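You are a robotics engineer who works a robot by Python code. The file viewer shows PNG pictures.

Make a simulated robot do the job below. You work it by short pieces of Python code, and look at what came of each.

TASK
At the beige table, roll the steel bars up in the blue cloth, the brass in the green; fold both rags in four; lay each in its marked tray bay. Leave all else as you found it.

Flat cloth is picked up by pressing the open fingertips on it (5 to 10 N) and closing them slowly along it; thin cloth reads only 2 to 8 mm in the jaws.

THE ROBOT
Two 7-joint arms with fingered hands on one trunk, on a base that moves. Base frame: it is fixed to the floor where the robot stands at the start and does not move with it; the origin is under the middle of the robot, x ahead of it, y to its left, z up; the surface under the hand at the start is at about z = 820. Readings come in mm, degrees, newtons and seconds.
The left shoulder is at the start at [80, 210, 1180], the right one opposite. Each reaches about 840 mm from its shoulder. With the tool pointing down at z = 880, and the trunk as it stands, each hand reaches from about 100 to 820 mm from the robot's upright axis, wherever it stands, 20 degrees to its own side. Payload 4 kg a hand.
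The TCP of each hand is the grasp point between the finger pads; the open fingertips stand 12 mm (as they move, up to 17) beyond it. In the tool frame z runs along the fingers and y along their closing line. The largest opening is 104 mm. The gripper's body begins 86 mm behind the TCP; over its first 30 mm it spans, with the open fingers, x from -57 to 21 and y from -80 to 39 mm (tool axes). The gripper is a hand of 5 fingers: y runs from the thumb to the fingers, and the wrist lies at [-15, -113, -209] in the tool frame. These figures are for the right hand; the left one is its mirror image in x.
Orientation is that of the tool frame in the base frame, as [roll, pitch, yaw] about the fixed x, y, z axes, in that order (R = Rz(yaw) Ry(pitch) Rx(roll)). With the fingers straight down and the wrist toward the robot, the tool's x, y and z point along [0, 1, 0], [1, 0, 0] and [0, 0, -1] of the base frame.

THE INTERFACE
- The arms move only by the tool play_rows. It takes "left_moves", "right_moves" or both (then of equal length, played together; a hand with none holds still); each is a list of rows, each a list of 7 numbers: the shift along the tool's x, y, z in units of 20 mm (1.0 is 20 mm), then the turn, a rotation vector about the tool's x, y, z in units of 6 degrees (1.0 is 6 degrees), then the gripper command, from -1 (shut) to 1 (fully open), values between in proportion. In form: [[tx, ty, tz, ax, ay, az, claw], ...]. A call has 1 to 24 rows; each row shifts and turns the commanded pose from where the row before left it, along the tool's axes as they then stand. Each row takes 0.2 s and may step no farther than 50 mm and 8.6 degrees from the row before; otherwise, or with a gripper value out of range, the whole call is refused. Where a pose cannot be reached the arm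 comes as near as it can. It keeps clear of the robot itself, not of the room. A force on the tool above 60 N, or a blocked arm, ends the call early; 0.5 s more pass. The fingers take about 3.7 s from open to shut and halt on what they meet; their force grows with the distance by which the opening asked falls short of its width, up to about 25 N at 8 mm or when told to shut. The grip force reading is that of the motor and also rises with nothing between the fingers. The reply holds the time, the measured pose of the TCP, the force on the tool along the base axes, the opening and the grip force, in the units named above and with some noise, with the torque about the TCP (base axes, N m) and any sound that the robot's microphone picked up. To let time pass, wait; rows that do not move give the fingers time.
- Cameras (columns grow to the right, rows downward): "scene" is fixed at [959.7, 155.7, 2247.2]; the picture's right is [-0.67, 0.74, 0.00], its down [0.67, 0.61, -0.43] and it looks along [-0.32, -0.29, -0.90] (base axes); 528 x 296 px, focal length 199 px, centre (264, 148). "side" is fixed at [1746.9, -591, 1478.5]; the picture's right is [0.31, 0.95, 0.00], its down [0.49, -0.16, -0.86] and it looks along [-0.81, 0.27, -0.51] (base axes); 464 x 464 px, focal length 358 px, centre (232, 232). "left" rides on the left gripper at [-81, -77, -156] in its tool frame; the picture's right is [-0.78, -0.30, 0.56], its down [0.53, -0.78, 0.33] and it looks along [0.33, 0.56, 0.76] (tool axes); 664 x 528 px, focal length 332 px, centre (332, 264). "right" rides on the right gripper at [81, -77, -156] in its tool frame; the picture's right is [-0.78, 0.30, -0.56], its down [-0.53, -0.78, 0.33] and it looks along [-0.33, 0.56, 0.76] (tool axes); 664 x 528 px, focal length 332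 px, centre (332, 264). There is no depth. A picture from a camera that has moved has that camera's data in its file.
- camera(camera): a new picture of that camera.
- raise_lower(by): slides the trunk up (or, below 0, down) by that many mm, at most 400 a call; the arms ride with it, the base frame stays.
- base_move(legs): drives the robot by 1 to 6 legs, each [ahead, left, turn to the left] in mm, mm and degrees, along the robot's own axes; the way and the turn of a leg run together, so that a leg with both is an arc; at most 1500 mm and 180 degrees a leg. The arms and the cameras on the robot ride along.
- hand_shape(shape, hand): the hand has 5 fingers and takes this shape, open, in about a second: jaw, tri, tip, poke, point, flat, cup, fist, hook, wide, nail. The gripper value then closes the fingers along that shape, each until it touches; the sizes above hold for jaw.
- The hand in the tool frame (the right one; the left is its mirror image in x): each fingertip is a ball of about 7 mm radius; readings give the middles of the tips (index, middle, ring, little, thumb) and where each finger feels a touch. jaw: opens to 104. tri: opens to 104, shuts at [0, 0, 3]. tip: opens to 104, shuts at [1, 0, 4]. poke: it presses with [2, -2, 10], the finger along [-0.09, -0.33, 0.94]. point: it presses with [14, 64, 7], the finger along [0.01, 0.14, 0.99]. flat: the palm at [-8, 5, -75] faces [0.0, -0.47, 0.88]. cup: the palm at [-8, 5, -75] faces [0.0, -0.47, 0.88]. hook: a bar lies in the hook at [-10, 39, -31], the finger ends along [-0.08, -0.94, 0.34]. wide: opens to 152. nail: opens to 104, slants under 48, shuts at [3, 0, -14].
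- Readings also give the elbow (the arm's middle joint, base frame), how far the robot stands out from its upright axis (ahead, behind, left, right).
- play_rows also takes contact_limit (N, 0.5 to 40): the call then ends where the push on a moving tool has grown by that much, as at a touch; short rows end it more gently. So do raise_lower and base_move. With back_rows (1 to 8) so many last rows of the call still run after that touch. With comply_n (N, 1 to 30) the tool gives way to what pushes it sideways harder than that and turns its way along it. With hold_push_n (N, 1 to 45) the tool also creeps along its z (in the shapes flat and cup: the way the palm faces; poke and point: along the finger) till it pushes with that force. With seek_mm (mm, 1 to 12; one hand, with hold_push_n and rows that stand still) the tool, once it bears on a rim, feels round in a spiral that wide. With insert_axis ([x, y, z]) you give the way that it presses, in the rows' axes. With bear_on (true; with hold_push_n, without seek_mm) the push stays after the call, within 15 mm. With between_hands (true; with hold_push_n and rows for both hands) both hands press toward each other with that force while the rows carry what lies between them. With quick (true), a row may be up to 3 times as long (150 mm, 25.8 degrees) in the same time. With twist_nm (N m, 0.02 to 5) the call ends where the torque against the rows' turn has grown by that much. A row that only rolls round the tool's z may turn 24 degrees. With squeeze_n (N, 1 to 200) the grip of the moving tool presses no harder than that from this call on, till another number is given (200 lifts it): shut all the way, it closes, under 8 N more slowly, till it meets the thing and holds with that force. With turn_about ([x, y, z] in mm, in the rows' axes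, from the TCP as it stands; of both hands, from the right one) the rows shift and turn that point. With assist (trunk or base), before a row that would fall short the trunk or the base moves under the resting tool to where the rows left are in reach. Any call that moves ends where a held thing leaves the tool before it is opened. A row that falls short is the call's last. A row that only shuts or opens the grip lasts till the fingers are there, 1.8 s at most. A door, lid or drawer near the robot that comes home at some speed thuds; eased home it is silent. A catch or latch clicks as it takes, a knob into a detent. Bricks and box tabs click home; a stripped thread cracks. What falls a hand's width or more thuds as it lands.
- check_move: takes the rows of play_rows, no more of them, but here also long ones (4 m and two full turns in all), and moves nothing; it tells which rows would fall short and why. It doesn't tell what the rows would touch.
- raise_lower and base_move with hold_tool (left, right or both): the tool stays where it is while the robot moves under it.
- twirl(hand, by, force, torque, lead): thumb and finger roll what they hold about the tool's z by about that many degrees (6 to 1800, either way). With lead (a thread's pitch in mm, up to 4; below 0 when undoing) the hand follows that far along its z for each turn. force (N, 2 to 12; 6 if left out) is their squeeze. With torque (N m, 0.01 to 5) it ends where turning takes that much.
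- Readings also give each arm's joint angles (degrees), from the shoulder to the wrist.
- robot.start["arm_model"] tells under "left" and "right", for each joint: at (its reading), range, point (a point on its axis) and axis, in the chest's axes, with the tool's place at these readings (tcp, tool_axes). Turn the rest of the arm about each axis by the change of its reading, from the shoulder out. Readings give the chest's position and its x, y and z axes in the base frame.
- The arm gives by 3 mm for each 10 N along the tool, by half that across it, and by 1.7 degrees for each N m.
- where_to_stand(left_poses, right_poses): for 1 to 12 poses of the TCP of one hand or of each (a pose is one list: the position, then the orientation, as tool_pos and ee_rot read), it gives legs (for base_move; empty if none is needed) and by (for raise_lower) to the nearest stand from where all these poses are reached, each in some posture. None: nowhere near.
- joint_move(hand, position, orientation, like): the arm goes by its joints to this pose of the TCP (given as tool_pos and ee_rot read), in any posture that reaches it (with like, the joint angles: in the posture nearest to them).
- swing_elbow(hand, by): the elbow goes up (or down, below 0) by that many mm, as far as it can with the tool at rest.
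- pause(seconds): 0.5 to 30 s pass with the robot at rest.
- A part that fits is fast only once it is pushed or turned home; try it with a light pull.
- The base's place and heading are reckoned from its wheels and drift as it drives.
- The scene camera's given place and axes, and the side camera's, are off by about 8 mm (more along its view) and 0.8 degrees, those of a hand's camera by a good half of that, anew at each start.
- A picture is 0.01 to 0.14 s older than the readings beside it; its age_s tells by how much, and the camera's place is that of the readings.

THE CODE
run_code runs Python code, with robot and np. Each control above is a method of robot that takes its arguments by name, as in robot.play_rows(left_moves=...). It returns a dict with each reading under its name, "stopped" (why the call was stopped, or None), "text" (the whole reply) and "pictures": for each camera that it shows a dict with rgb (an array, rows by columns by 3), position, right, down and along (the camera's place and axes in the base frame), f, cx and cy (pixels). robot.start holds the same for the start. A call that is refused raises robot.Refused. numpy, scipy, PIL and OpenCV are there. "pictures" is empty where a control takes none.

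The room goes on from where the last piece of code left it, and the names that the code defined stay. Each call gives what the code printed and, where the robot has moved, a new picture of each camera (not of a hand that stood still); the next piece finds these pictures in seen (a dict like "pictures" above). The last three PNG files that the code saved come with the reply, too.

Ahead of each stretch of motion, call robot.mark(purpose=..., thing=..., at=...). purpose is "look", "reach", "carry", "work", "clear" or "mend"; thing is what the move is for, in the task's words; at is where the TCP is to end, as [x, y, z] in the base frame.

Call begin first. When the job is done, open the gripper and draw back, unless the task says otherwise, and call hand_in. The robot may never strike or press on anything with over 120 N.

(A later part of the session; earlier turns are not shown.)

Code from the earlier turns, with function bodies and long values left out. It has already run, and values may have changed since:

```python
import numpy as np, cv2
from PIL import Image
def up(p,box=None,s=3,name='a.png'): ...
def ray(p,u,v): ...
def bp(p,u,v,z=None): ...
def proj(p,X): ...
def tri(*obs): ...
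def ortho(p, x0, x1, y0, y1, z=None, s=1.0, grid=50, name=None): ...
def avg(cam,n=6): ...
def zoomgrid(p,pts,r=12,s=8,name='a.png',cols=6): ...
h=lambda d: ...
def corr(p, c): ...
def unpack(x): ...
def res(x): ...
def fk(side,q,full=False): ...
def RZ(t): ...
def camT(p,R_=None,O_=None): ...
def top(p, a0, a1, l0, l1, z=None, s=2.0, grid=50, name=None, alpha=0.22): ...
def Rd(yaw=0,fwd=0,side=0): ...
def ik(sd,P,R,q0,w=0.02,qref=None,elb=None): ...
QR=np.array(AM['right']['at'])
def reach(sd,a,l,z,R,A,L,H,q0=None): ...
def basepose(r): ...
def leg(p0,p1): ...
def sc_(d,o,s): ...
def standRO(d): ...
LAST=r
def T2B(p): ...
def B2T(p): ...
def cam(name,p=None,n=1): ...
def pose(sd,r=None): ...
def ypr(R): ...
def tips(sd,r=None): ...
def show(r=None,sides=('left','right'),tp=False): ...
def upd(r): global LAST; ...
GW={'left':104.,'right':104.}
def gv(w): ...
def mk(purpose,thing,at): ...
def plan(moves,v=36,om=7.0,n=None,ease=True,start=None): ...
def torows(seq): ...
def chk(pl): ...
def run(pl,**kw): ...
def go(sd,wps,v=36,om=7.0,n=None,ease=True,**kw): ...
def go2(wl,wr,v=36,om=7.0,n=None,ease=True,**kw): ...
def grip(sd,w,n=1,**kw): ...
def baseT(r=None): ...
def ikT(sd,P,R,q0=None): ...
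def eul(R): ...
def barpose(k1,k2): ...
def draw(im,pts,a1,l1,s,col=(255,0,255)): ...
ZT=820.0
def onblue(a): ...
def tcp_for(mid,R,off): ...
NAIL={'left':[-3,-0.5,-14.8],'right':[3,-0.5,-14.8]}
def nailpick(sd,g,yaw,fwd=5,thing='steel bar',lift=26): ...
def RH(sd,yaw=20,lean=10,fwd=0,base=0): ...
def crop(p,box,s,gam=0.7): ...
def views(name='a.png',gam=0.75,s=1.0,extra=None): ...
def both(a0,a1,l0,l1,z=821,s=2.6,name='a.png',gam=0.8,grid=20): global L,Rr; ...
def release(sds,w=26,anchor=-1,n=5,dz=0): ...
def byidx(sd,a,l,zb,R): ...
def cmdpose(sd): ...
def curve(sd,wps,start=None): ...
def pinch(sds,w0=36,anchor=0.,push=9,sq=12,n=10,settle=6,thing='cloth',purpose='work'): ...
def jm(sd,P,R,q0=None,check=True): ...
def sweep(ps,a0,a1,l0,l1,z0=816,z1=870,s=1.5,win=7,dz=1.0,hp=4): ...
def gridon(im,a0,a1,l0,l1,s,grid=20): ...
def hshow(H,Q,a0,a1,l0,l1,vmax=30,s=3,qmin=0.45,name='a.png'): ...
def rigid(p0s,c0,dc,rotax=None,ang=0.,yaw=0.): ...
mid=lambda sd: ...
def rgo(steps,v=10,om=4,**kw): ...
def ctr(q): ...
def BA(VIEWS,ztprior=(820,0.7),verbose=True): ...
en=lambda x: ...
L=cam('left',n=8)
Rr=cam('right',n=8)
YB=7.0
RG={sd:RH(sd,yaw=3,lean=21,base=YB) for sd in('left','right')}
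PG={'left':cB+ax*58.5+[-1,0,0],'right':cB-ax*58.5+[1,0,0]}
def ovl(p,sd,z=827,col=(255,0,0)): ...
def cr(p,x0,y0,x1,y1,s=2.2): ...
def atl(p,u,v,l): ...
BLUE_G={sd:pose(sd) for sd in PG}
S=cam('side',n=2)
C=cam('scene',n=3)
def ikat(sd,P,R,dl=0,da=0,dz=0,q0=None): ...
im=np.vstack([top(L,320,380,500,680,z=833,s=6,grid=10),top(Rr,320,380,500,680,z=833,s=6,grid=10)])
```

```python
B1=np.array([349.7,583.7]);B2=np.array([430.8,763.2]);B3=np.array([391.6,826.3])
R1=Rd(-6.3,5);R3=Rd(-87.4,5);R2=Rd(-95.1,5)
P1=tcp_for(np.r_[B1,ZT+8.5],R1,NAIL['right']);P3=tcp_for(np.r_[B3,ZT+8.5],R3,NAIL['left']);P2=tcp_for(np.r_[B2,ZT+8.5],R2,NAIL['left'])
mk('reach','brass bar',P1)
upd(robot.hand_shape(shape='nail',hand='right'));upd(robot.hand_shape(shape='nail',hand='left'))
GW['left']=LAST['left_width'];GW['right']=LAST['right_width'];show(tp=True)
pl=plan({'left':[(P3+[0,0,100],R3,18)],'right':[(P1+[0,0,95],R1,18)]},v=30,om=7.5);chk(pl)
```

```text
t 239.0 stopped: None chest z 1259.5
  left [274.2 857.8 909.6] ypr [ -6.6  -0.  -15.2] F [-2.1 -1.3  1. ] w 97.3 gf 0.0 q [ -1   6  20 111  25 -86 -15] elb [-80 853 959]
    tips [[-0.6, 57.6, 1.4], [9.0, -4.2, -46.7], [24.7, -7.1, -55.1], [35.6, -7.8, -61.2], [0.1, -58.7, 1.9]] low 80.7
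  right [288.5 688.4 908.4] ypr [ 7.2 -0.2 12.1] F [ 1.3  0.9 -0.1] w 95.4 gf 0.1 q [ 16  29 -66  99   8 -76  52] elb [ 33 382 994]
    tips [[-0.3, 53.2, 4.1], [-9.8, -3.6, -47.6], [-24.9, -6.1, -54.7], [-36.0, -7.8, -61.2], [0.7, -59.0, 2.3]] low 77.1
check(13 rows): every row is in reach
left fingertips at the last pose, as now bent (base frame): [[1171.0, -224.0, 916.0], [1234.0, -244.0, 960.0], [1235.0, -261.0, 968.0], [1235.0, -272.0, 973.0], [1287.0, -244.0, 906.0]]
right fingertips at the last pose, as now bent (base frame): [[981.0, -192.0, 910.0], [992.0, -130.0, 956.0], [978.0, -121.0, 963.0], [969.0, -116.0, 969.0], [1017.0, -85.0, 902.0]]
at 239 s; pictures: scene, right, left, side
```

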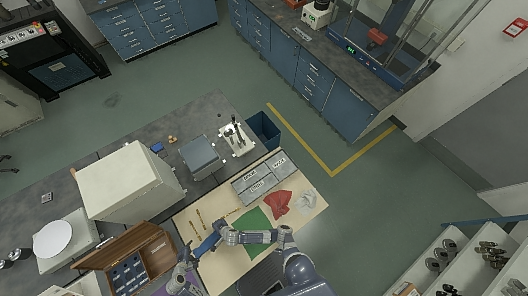

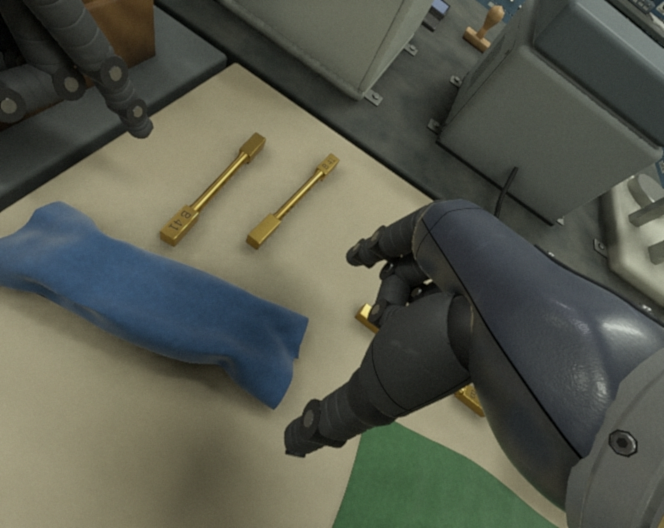

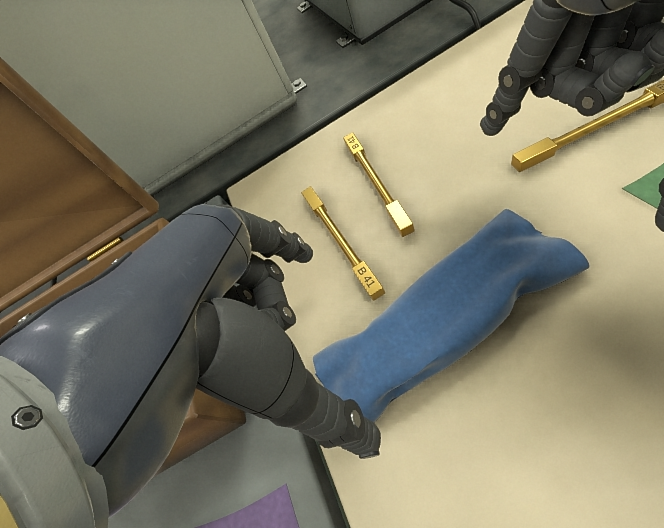

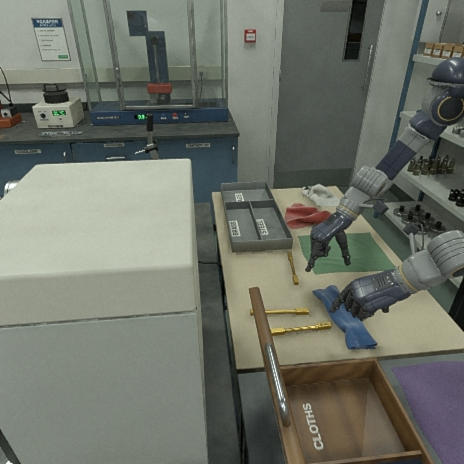

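```python
run(pl)
upd(robot.raise_lower(by=-60));show(tp=True)
L=cam('left');Rr=cam('right')
def mark_pts(im,pts,a1,l1,s,col=(255,0,0)):
    for a,l in pts: cv2.circle(im,(int((l1-l)*s),int((a1-a)*s)),4,col,1)
    return im
i1=mark_pts(top(Rr,310,390,490,680,z=833,s=5,grid=10),[B1,tips('right')[0][:2],tips('right')[4][:2]],390,680,5)
i2=mark_pts(top(L,300,490,790,870,z=833,s=5,grid=10),[B3,tips('left')[0][:2],tips('left')[4][:2]],490,870,5)
Image.fromarray(np.vstack([i1,np.rot90(i2)])).save('a.png')
```

```text
t 245.6 stopped: None chest z 1200.0
  left [394.4 824.7 853.5] ypr [-87.4   4.8  -0.2] F [-0.4  0.   3.4] w 17.3 gf 0.0 q [   8   48    8   52   37 -105  -92] elb [118 885 984]
    tips [[-3.2, 17.1, -13.3], [8.8, -3.9, -47.0], [25.1, -7.3, -55.4], [35.9, -8.1, -61.4], [-2.2, -16.7, -15.3]] low 40.4
  right [350.4 580.6 850.2] ypr [-6.6  5.1 -0.2] F [-1.1 -0.9 -0.4] w 18.6 gf 0.1 q [ 23  32 -66  96  -3 -82  53] elb [ 39 362 943]
    tips [[3.1, 17.8, -14.1], [-8.3, -4.4, -47.4], [-25.1, -7.3, -54.9], [-37.3, -7.8, -61.9], [1.9, -16.4, -15.9]] low 37.6
at 246 s; pictures: scene, right, left, side, a.png
```

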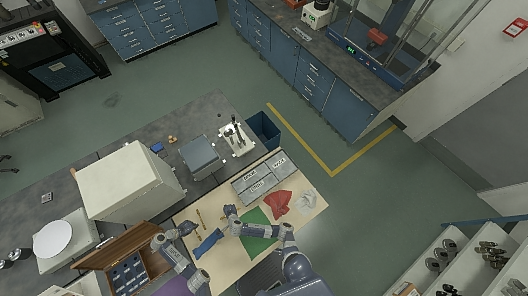

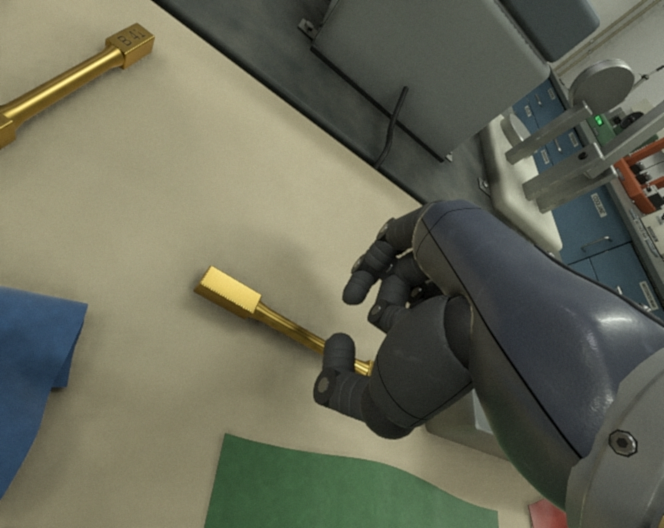

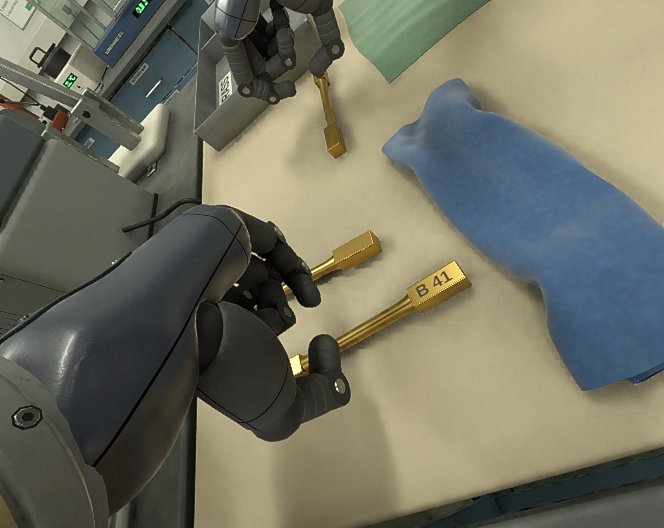

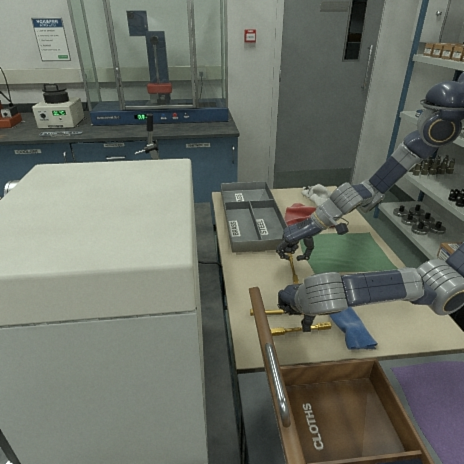

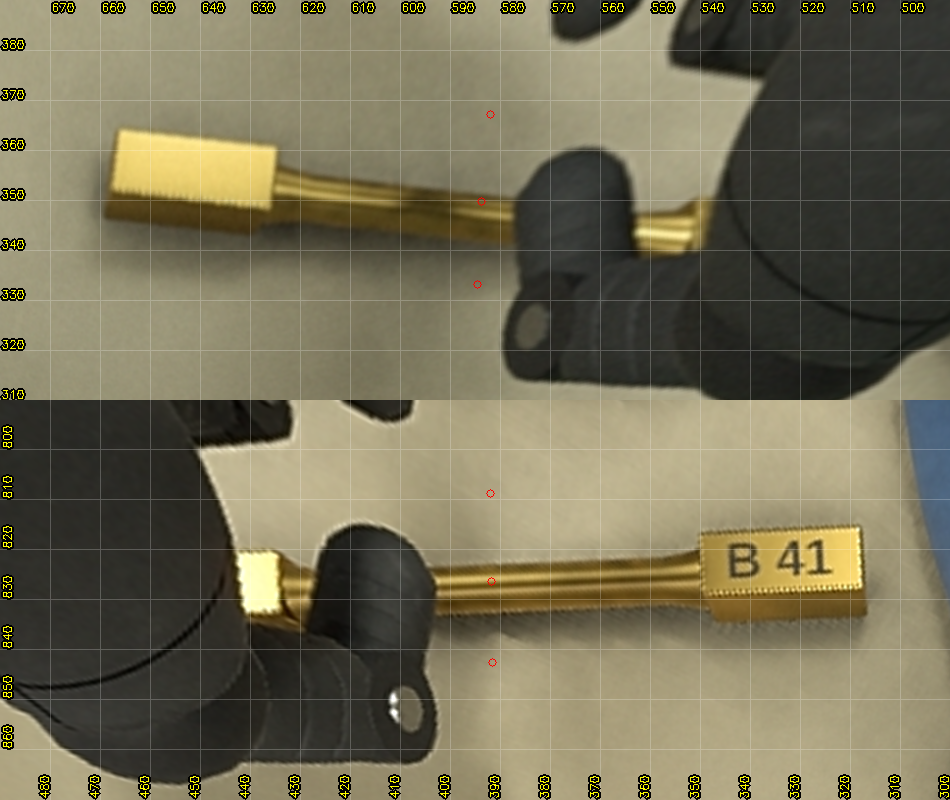

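```python
ok=nailpick('right',np.array([349.9,583.0]),-6.3,thing='brass bar')
print(ok,LAST['right_width'],np.linalg.norm(np.subtract(*tips('right')[[0,4]])))
RP=Rd(-1.4,5)
def placeP(sd,a,l,R=RP,z=ZT+8.5): return tcp_for([a,l,z],R,NAIL[sd])
PP1=placeP('right',233,510.5)
p,R=pose('right');mk('carry','brass bar',PP1)
go('right',[(p+[0,0,24],R1)],v=9);show(sides=['right'],tp=True)
```

```text
t 250.0 stopped: None chest z 1200.0
  right [352.1 579.6 812.1] ypr [-6.2  5.1 -0.1] F [-0.9 -2.2  4.6] w 4.8 gf 7.1 q [ 24  29 -68  91  -6 -75  53] elb [ 21 365 933]
    tips [[3.5, 7.7, -14.3], [-9.3, -4.4, -56.8], [-25.3, -6.5, -64.0], [-37.1, -6.1, -68.9], [2.7, -12.2, -17.2]] low 0.0
  > left_mean force: [-0.76, -0.25, 2.79]
  > right_mean force: [-2.3, 1.25, 4.46]
  > right_touch: [[4.9, 2.4, -12.9], -, -, -, [1.9, -8.3, -13.8]]
  > right joints allow a turn about the tool's z of: [150.0, -200.0]
[[358.8 582.4 827. ]
 [338.8 583.8 828.1]]
True 4.8 20.126102454275614
t 251.4 stopped: None chest z 1200.0
  right [351.7 579.9 835.5] ypr [-6.3  5.   0.1] F [ 0.1 -1.3  0.8] w 2.9 gf 7.1 q [ 24  30 -66  94  -4 -79  52] elb [ 29 365 937]
    tips [[4.5, 7.2, -12.6], [-8.7, -1.6, -59.2], [-24.9, -4.3, -66.1], [-37.4, -5.7, -70.2], [3.1, -12.0, -16.2]] low 21.7
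  > right_touch: [[3.9, 1.6, -13.5], -, -, -, [2.6, -7.4, -13.6]]
  > right joints allow a turn about the tool's z of: [70.0, -210.0]
at 251 s; pictures: scene, right, side
```

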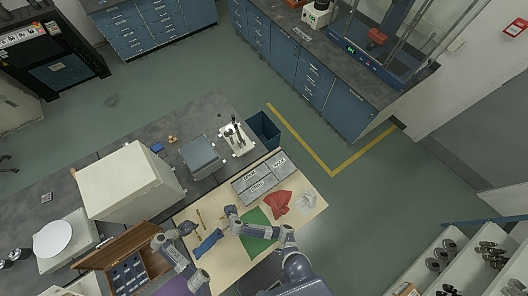

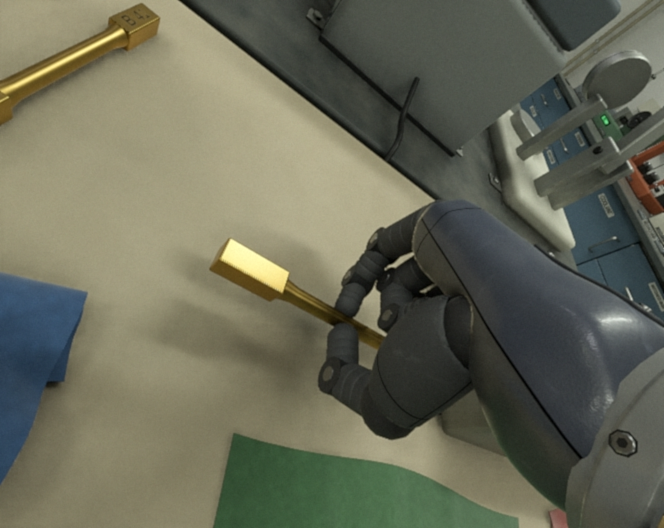

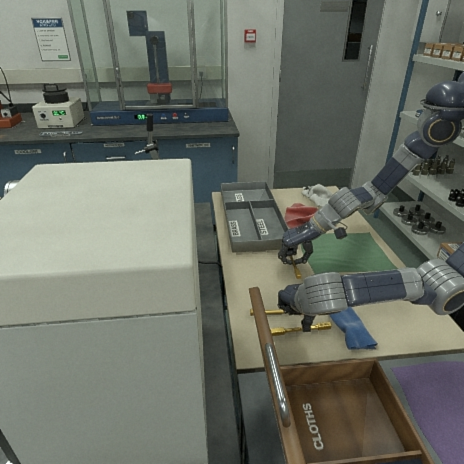

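```python
def bar_from_head(sd,p,u,v):
    # u,v: centre of the top face of the visible head; returns the head centre, yaw and droop of the bar
    P,R=pose(sd);c=P+R@np.array(NAIL[sd]);o,d=ray(p,u,v);d=d/np.linalg.norm(d);b=d@(o-c);r2=58.5**2+6.5**2
    disc=b*b-((o-c)@(o-c)-r2)
    if disc<0: return None
    out=[]
    for t in(-b-np.sqrt(disc),-b+np.sqrt(disc)):
        X=o+d*t-c;out.append((X.round(1),round(np.degrees(np.arcsin(X[2]/np.sqrt(r2)))-6.3,1)))
    return out
Rr=cam('right');print(bar_from_head('right',Rr,252,265))
go('right',[(pose('right')[0]+[-12,-7,7],R1),(PP1+[0,0,24],RP)],v=22)
show(sides=['right'],tp=True)
Rr=cam('right');top(Rr,150,330,380,660,z=857,s=3,grid=10,name='a.png');
```

```text
None
t 253.4 stopped: None chest z 1200.1
  right [234.9 507.8 838.4] ypr [-1.5  4.9  0.2] F [ 1.  -1.3  0.4] w 2.9 gf 7.1 q [ 50 -18 -55 121 -15 -68  -1] elb [-174  511  919]
    tips [[4.5, 7.2, -12.6], [-8.7, -1.6, -59.2], [-24.9, -4.3, -66.1], [-37.4, -5.7, -70.2], [3.1, -12.0, -16.2]] low 24.6
  > right_touch: [[4.2, 1.9, -13.0], -, -, -, [3.2, -7.6, -14.0]]
  > right joints allow a turn about the tool's z of: [110.0, -250.0]
at 253 s; pictures: scene, right, side, a.png
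```

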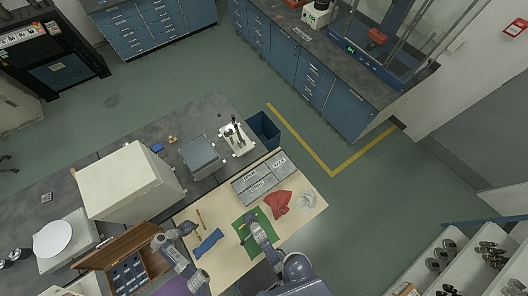

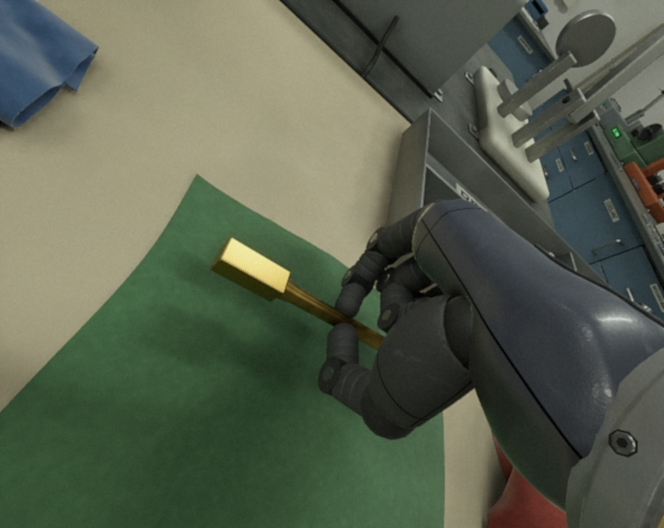

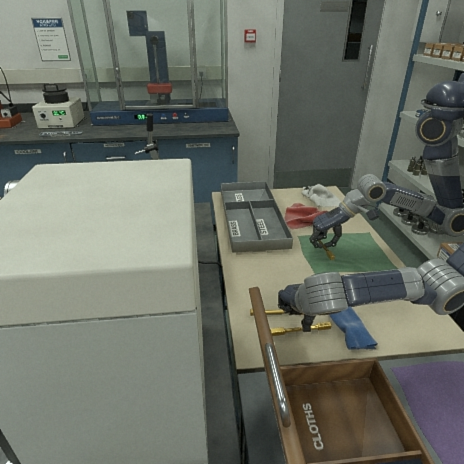

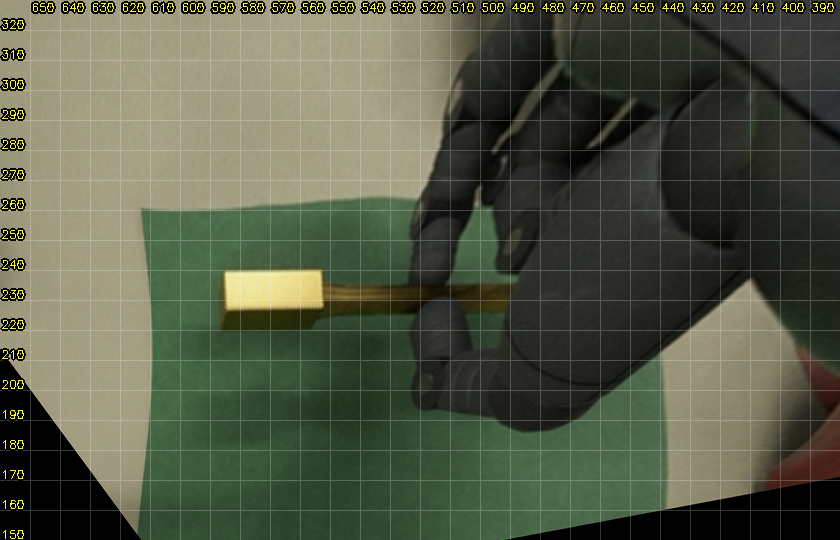

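```python
RPa=Rd(-2.2,5)
go('right',[(placeP('right',233,510.5,RPa)+[0,0,0.3],RPa)],v=9);show(sides=['right'],tp=True)
mk('clear','brass bar',[215,255,905])
grip('right',23,n=1)
p,R=pose('right')
go('right',[(p+[0,0,32],R,23),(p+[-8,-90,80],R,30),([215,255,905],Rd(5,3),40)],v=38);show(sides=['right'])
ok=nailpick('left',np.array([392.0,825.6]),-87.4,thing='brass bar')
print(ok,LAST['left_width'],np.linalg.norm(np.subtract(*tips('left')[[0,4]])))
PP3=placeP('left',200,509.8)
p,R=pose('left');mk('carry','brass bar',PP3)
go('left',[(p+[0,0,26],R3)],v=9);show(sides=['left'],tp=True)
C=cam('scene',n=2);Rr=cam('right');top(C,0,330,330,680,z=830,s=2.5,grid=20,name='a.png');
```

```text
t 254.7 stopped: None chest z 1200.1
  right [234.5 507.3 814.2] ypr [-2.2  5.1 -0.1] F [ 0.9 -0.6  1.9] w 2.9 gf 6.6 q [ 48 -21 -51 118 -16 -61  -2] elb [-186  522  925]
    tips [[4.5, 7.2, -12.6], [-8.7, -1.6, -59.2], [-24.9, -4.3, -66.1], [-37.4, -5.7, -70.2], [3.1, -12.0, -16.2]] low 0.4
  > right_touch: [[4.1, 1.5, -13.2], -, -, -, [3.5, -6.2, -13.7]]
  > right joints allow a turn about the tool's z of: [0.0, -250.0]
t 258.7 stopped: None chest z 1199.7
  right [214.8 254.5 904.7] ypr [ 4.8  3.  -0.1] F [1.7 0.7 1.6] w 40.0 gf 0.0 q [ 76  17 -32 114  38 -96 -33] elb [-88 367 908]
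  > right joints allow a turn about the tool's z of: [90.0, -180.0]
t 263.3 stopped: None chest z 1199.7
  left [395.3 823.6 813. ] ypr [-87.6   5.    0.1] F [-1.  -0.1  6.8] w 4.2 gf 6.7 q [  9  46   8  47  36 -99 -96] elb [112 886 978]
    tips [[-3.3, 7.3, -13.7], [8.5, -3.4, -57.6], [24.9, -4.4, -64.4], [37.3, -6.5, -69.6], [-1.9, -12.1, -15.7]] low 0.3
  > left_mean force: [0.12, 0.97, 5.48]
  > left_touch: [[-3.8, 2.8, -13.9], -, -, -, [-3.4, -7.4, -13.9]]
  > right_mean force: [0.32, -1.69, 1.48]
  > left joints allow a turn about the tool's z of: [40.0, -230.0]
[[392.2 817.4 827.3]
 [392.8 836.9 827.6]]
True 4.2 19.55300488416031
t 264.8 stopped: None chest z 1199.7
  left [395.2 823.4 840.3] ypr [-87.6   5.    0.1] F [ 0.2 -2.9  0.4] w 3.5 gf 6.9 q [   8   47    8   51   37 -103  -93] elb [116 886 981]
    tips [[-4.4, 7.3, -13.7], [9.2, -2.8, -58.3], [24.8, -4.2, -65.1], [37.0, -5.3, -71.0], [-2.5, -12.2, -15.1]] low 27.3
  > left_touch: [[-3.5, 2.0, -14.1], -, -, -, [-2.7, -5.0, -14.1]]
  > left joints allow a turn about the tool's z of: [50.0, -240.0]
at 265 s; pictures: scene, right, left, side, a.png
```

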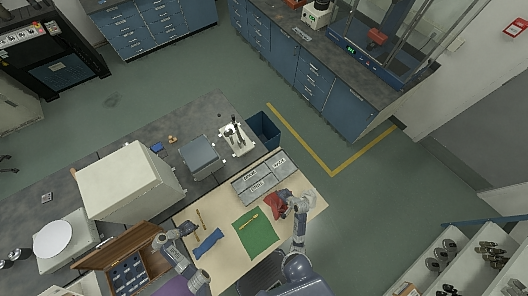

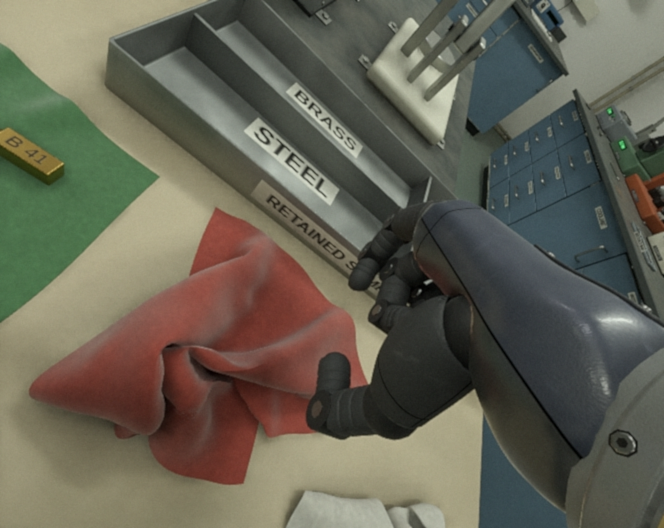

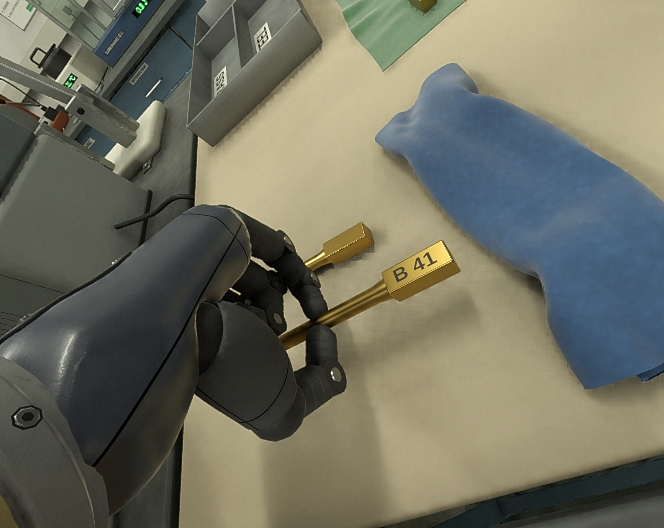

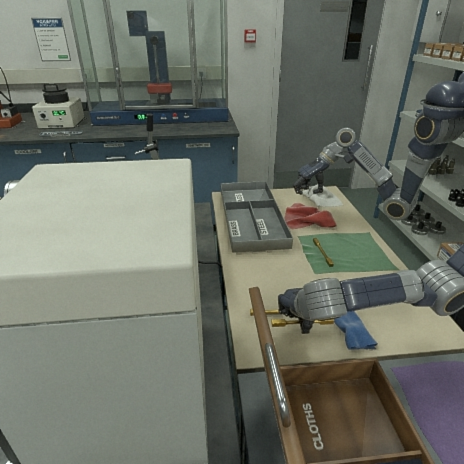

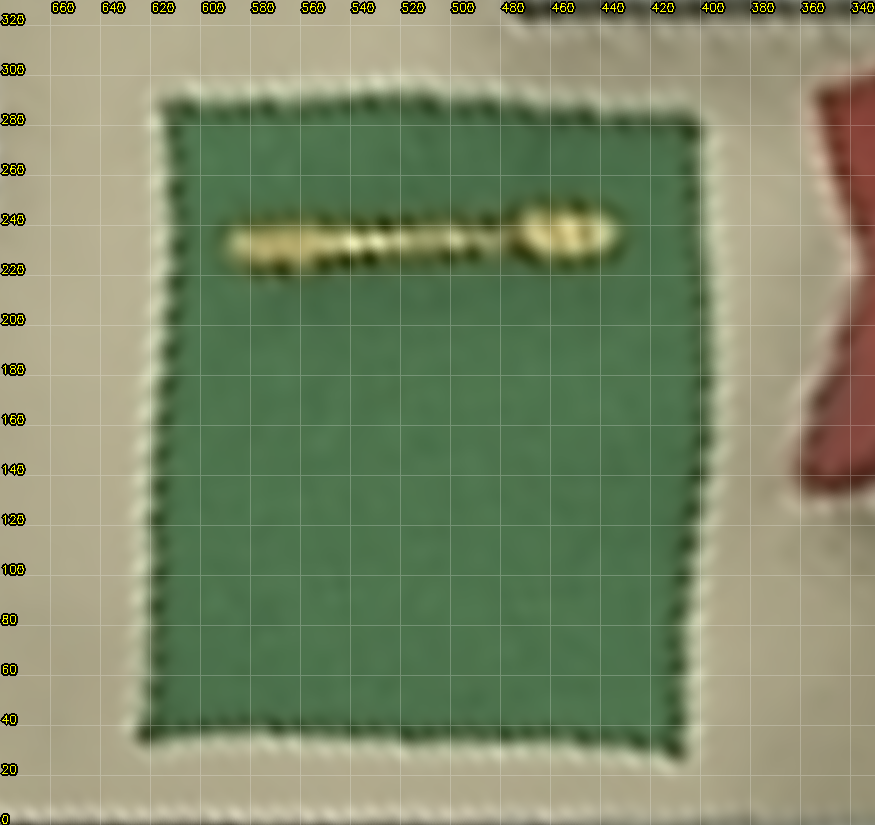

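```python
RAGV1=cam('right',n=6)
p,R=pose('left')
pl=plan({'left':[(p+[-20,-35,26],Rd(-78,5)),(PP3+[10,45,48],Rd(-10,5)),(PP3+[0,0,22],RP)]},v=30,om=6.5)
run(pl);show(sides=['left'],tp=True)
L=cam('left');top(L,150,330,380,660,z=pose('left')[0][2]+21,s=3,grid=10,name='a.png');
```

```text
t 268.9 stopped: None chest z 1199.7
  left [202.9 512.9 835.9] ypr [-1.5  4.9  0.2] F [-1.6  0.1  2.3] w 3.5 gf 7.4 q [-53  22 -14  89 -33 -90  60] elb [-30 788 914]
    tips [[-4.4, 7.3, -13.7], [9.2, -2.8, -58.3], [24.8, -4.2, -65.1], [37.0, -5.3, -71.0], [-2.5, -12.2, -15.1]] low 22.9
  > left_touch: [[-4.7, 1.5, -12.4], -, -, -, [-3.1, -5.8, -14.2]]
  > left joints allow a turn about the tool's z of: [240.0, -130.0]
at 269 s; pictures: scene, left, side, a.png
```

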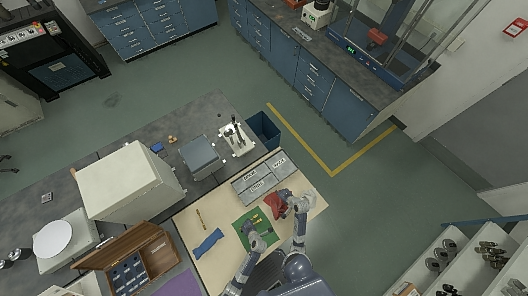

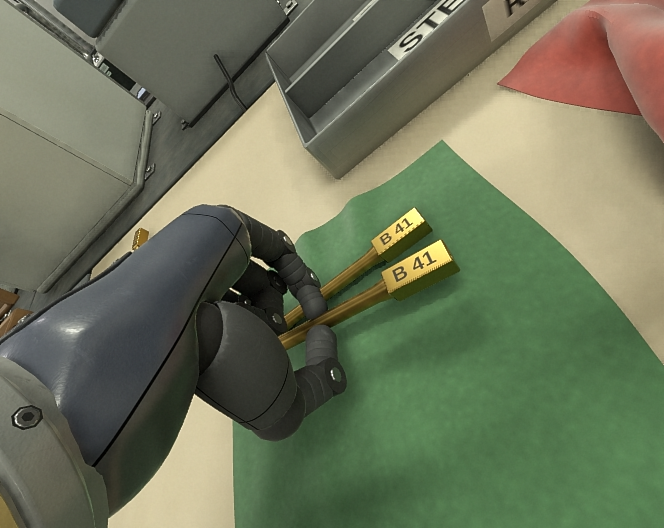

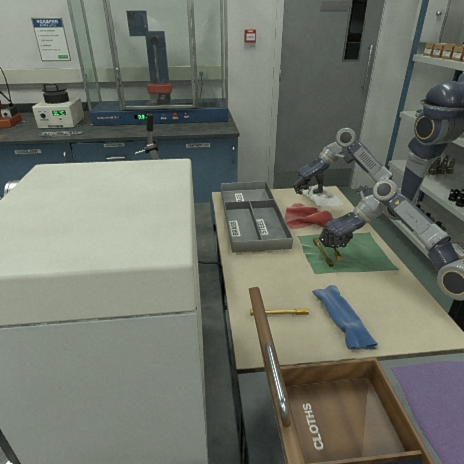

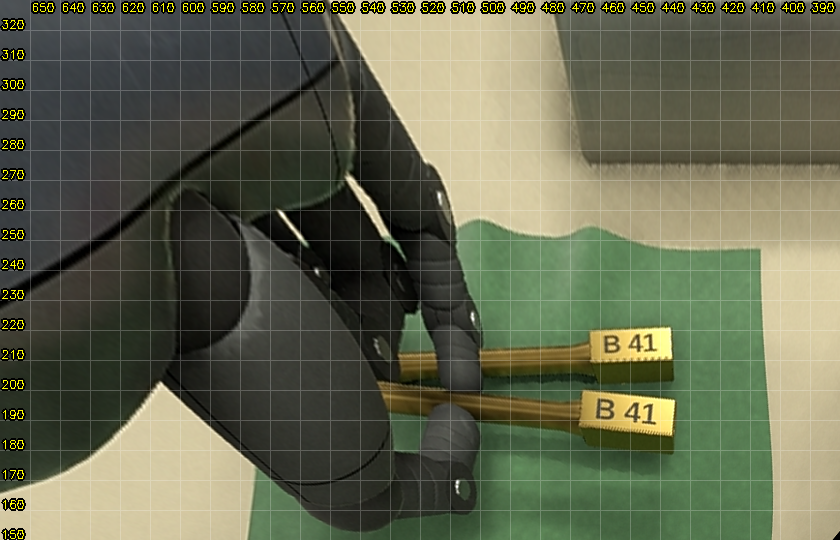

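```python
RPb=Rd(-0.5,5)
go('left',[(placeP('left',201,510.3,RPb)+[0,0,0.3],RPb)],v=8);show(sides=['left'],tp=True)
mk('clear','brass bar',PP3+[0,0,40])
grip('left',23,n=1)
p,R=pose('left')
go('left',[(p+[0,0,30],R,23)],v=16,ease=False)
Lb=cam('left')
mk('reach','brass bar',P2)
pl=plan({'left':[(p+[35,50,55],Rd(-15,5),20),(P2+[-15,-10,55],Rd(-88,5),18),(P2+[0,0,36],R2,18)]},v=36,om=7.5)
run(pl);show(sides=['left'],tp=True)
L=cam('left');C=cam('scene',n=2)
i2=mark_pts(top(L,340,520,720,800,z=833,s=5,grid=10),[B2,tips('left')[0][:2],tips('left')[4][:2]],520,800,5)
Image.fromarray(np.vstack([np.rot90(i2),top(C,140,320,390,615,z=830,s=4,grid=20)])).save('a.png')
```

```text
t 270.2 stopped: None chest z 1199.7
  left [202.9 513.  815. ] ypr [-0.4  5.  -0.4] F [-0.6 -0.3  2.5] w 2.9 gf 6.6 q [-53  20 -14  86 -33 -87  63] elb [-35 794 912]
    tips [[-3.1, 7.6, -12.7], [9.2, -2.8, -58.3], [24.8, -4.2, -65.1], [37.0, -5.3, -71.0], [-4.2, -12.3, -15.1]] low 1.3
  > left_touch: [[-4.2, 1.9, -12.6], -, -, -, [-4.2, -7.4, -14.0]]
  > left joints allow a turn about the tool's z of: [230.0, -120.0]
t 277.1 stopped: None chest z 1199.8
  left [432.8 761.3 850.4] ypr [-95.1   4.7   0. ] F [-0.2 -0.9  0.4] w 19.2 gf 0.0 q [  3  59   2  32  40 -96 -96] elb [ 158  871 1028]
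    tips [[-3.2, 17.1, -14.2], [8.7, -3.9, -46.4], [25.2, -6.8, -55.6], [36.6, -8.5, -61.7], [-2.7, -16.5, -15.0]] low 37.0
  > left joints allow a turn about the tool's z of: [10.0, -200.0]
at 277 s; pictures: scene, left, side, a.png
```

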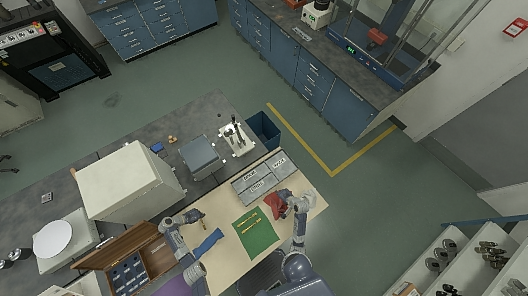

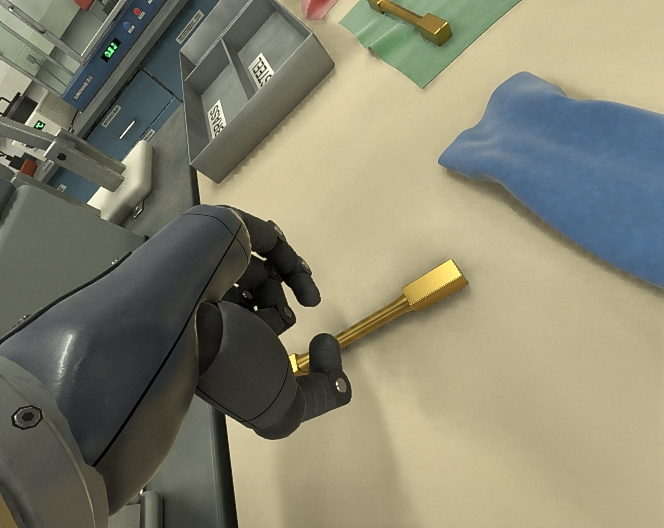

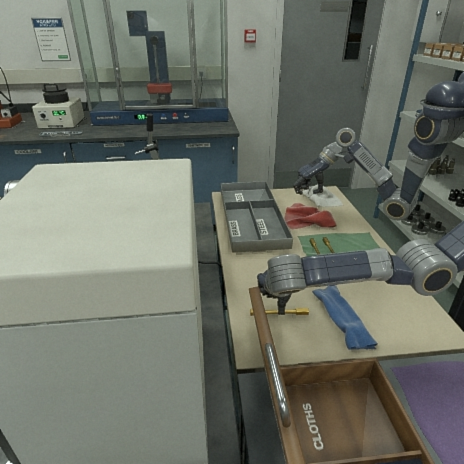

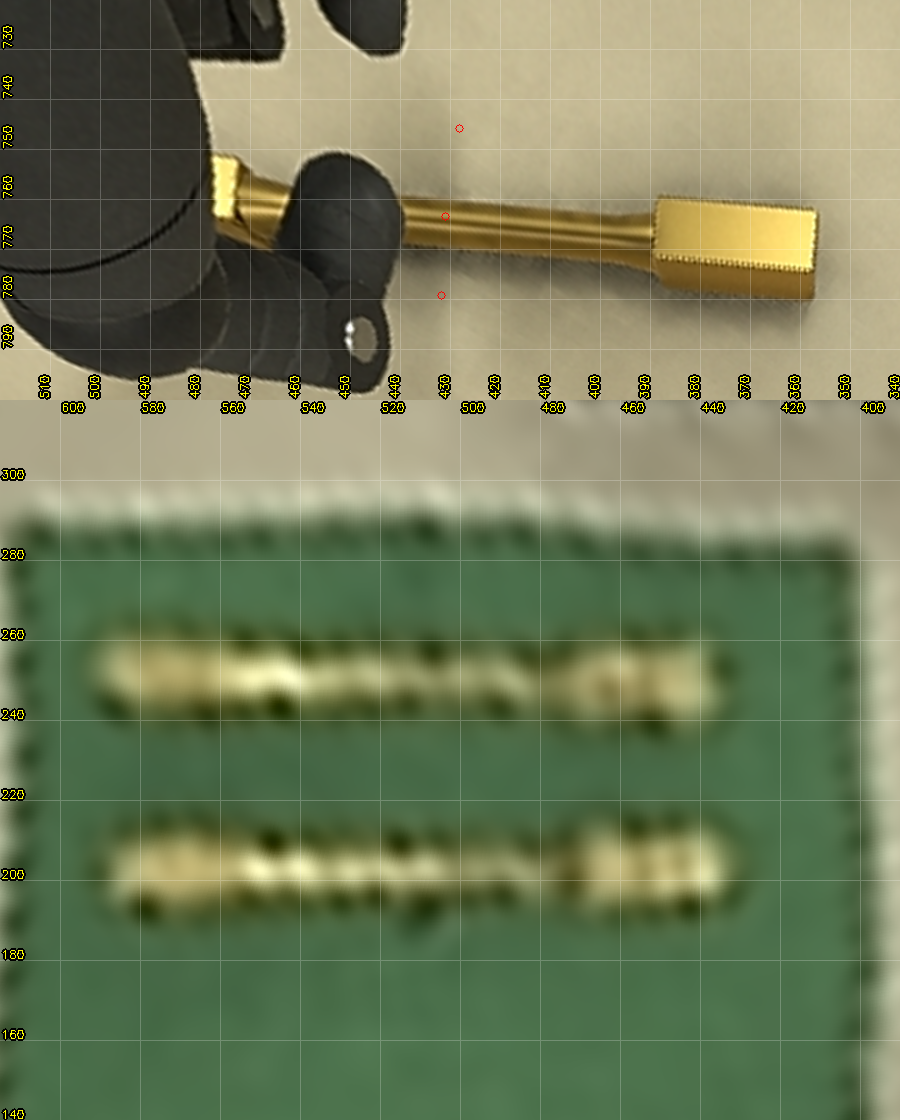

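```python
ok=nailpick('left',np.array([430.9,762.5]),-95.1,thing='brass bar')
print(ok,LAST['left_width'],np.linalg.norm(np.subtract(*tips('left')[[0,4]])))
PP2=placeP('left',170,510.5,RPb)
p,R=pose('left');mk('carry','brass bar',PP2)
go('left',[(p+[0,0,26],R2)],v=9);show(sides=['left'],tp=True)
d=np.linalg.norm(np.subtract(*tips('left')[[0,4]]))
if d>17.5:
    p,R=pose('left')
    run(plan({'left':[(p+[-25,-25,26],Rd(-84,5)),(PP2+[14,30,48],Rd(-10,5)),(PP2+[0,0,22],RPb)]},v=30,om=6.5));show(sides=['left'],tp=True)
    L=cam('left');top(L,130,310,380,660,z=834,s=3,grid=10,name='a.png')
```

```text
t 281.6 stopped: None chest z 1199.8
  left [433.8 760.6 812.8] ypr [-95.1   5.4   0.1] F [-0.6 -0.2  3.4] w 4.8 gf 7.1 q [   4   59    2   23   40  -90 -102] elb [ 158  872 1030]
    tips [[-3.7, 8.1, -13.9], [7.7, -3.1, -57.3], [25.5, -5.7, -64.9], [37.3, -6.4, -70.4], [-3.1, -11.3, -15.6]] low 0.3
  > left_mean force: [0.02, 0.78, 3.52]
  > left_touch: [[-3.6, 3.0, -13.9], -, -, -, [-3.1, -7.7, -14.5]]
  > right_mean force: [-0.58, -1.51, 1.21]
  > left joints allow a turn about the tool's z of: [10.0, -200.0]
[[429.5 754.2 827.4]
 [431.8 773.6 827.3]]
True 4.8 19.483582832733724
t 283.2 stopped: None chest z 1199.8
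  left [433.5 759.8 837.5] ypr [-95.    4.7  -0.2] F [ 0.8  0.3 -1.5] w 3.5 gf 7.0 q [  3  59   2  29  39 -94 -98] elb [ 158  870 1029]
    tips [[-3.4, 7.1, -13.2], [8.0, -2.7, -57.8], [25.5, -5.1, -65.9], [37.3, -6.4, -70.4], [-3.0, -10.9, -14.6]] low 24.2
  > left_touch: [[-4.2, 3.4, -13.5], -, -, -, [-3.0, -5.8, -13.8]]
  > left joints allow a turn about the tool's z of: [10.0, -200.0]
t 286.8 stopped: None chest z 1199.8
  left [171.5 512.4 836. ] ypr [-0.6  5.1 -0.1] F [-0.1 -0.1 -1. ] w 3.5 gf 6.7 q [-55  20 -17  91 -34 -94  64] elb [-37 794 912]
    tips [[-3.4, 7.1, -13.2], [8.0, -2.7, -57.8], [25.5, -5.1, -65.9], [37.3, -6.4, -70.4], [-3.0, -10.9, -14.6]] low 22.6
  > left_touch: [[-3.8, 2.9, -12.4], -, -, -, [-2.9, -5.8, -14.3]]
  > left joints allow a turn about the tool's z of: [250.0, -130.0]
at 287 s; pictures: scene, left, side, a.png
```

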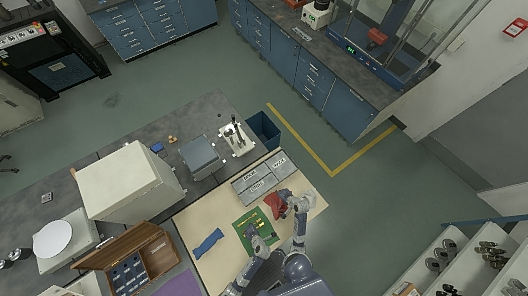

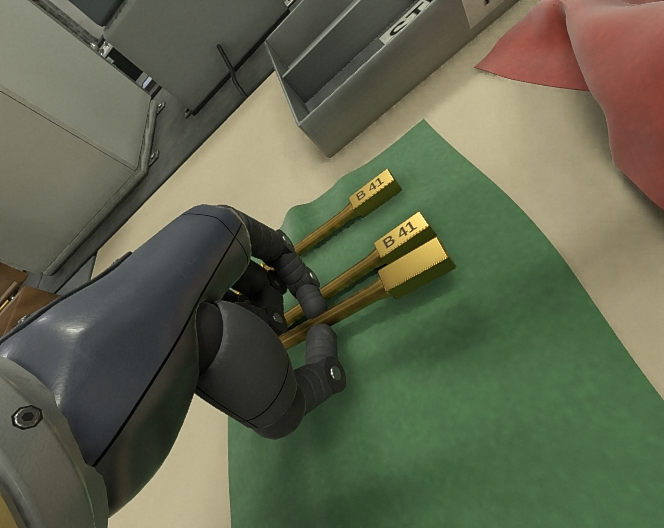

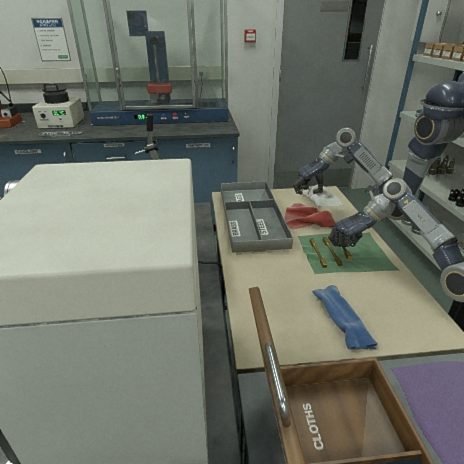

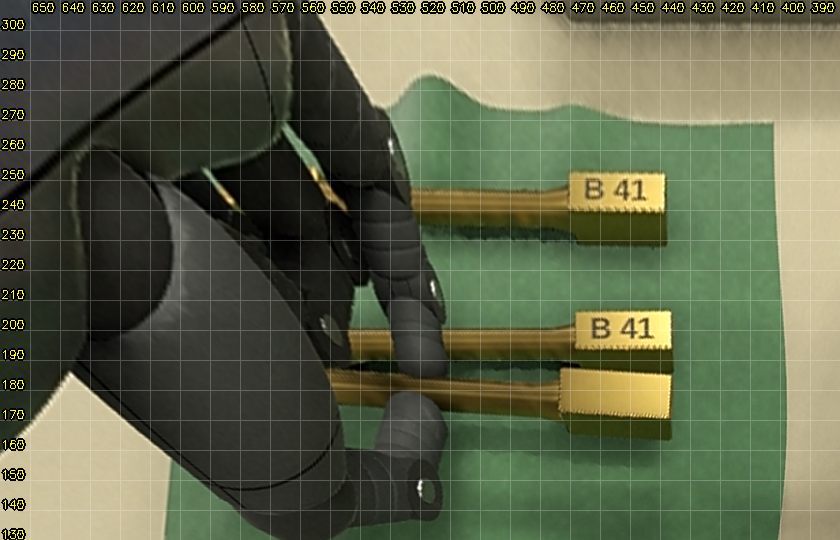

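```python
RPc=Rd(0,5)
go('left',[(placeP('left',171,510.8,RPc)+[0,0,0.0],RPc)],v=8);show(sides=['left'],tp=True)
mk('clear','brass bar',PP2+[0,0,50])
grip('left',23,n=1)
p,R=pose('left')
go('left',[(p+[0,0,26],R,23),([205,512,868],Rd(-1,0),30)],v=16)
upd(robot.hand_shape(shape='tri',hand='left'));GW['left']=LAST['left_width'];show(sides=['left'],tp=True)
L=cam('left');C=cam('scene',n=3);Rr=cam('right')
Image.fromarray(np.vstack([top(L,130,310,390,630,z=834,s=4,grid=10),top(C,130,310,390,630,z=830,s=4,grid=20)])).save('a.png')
```

```text
t 288.3 stopped: None chest z 1199.9
  left [172.7 513.4 818.8] ypr [-0.   5.7 -0.3] F [-1.   0.1  9.9] w 3.5 gf 7.2 q [-55  19 -17  89 -35 -91  67] elb [-41 800 910]
    tips [[-3.4, 7.1, -13.2], [8.0, -2.7, -57.8], [25.5, -5.1, -65.9], [37.3, -6.4, -70.4], [-2.6, -10.8, -16.0]] low 5.7
  > left_touch: [[-2.2, 25.6, -10.0], -, -, -, [-2.9, -6.2, -14.0]]
  > left joints allow a turn about the tool's z of: [250.0, -130.0]
t 293.4 stopped: None chest z 1199.8
  left [205.3 513.7 862.4] ypr [-0.6 -0.8  0.1] F [-2.6 -0.7  0.9] w 94.7 gf 0.1 q [-51  27 -13  90 -26 -98  55] elb [-12 769 924]
    tips [[-8.3, 57.3, 2.9], [9.7, 53.8, 4.0], [24.9, -7.2, -54.8], [36.8, -7.2, -62.0], [-2.0, -57.6, 2.3]] low 30.7
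at 294 s; pictures: scene, left, side, a.png
```

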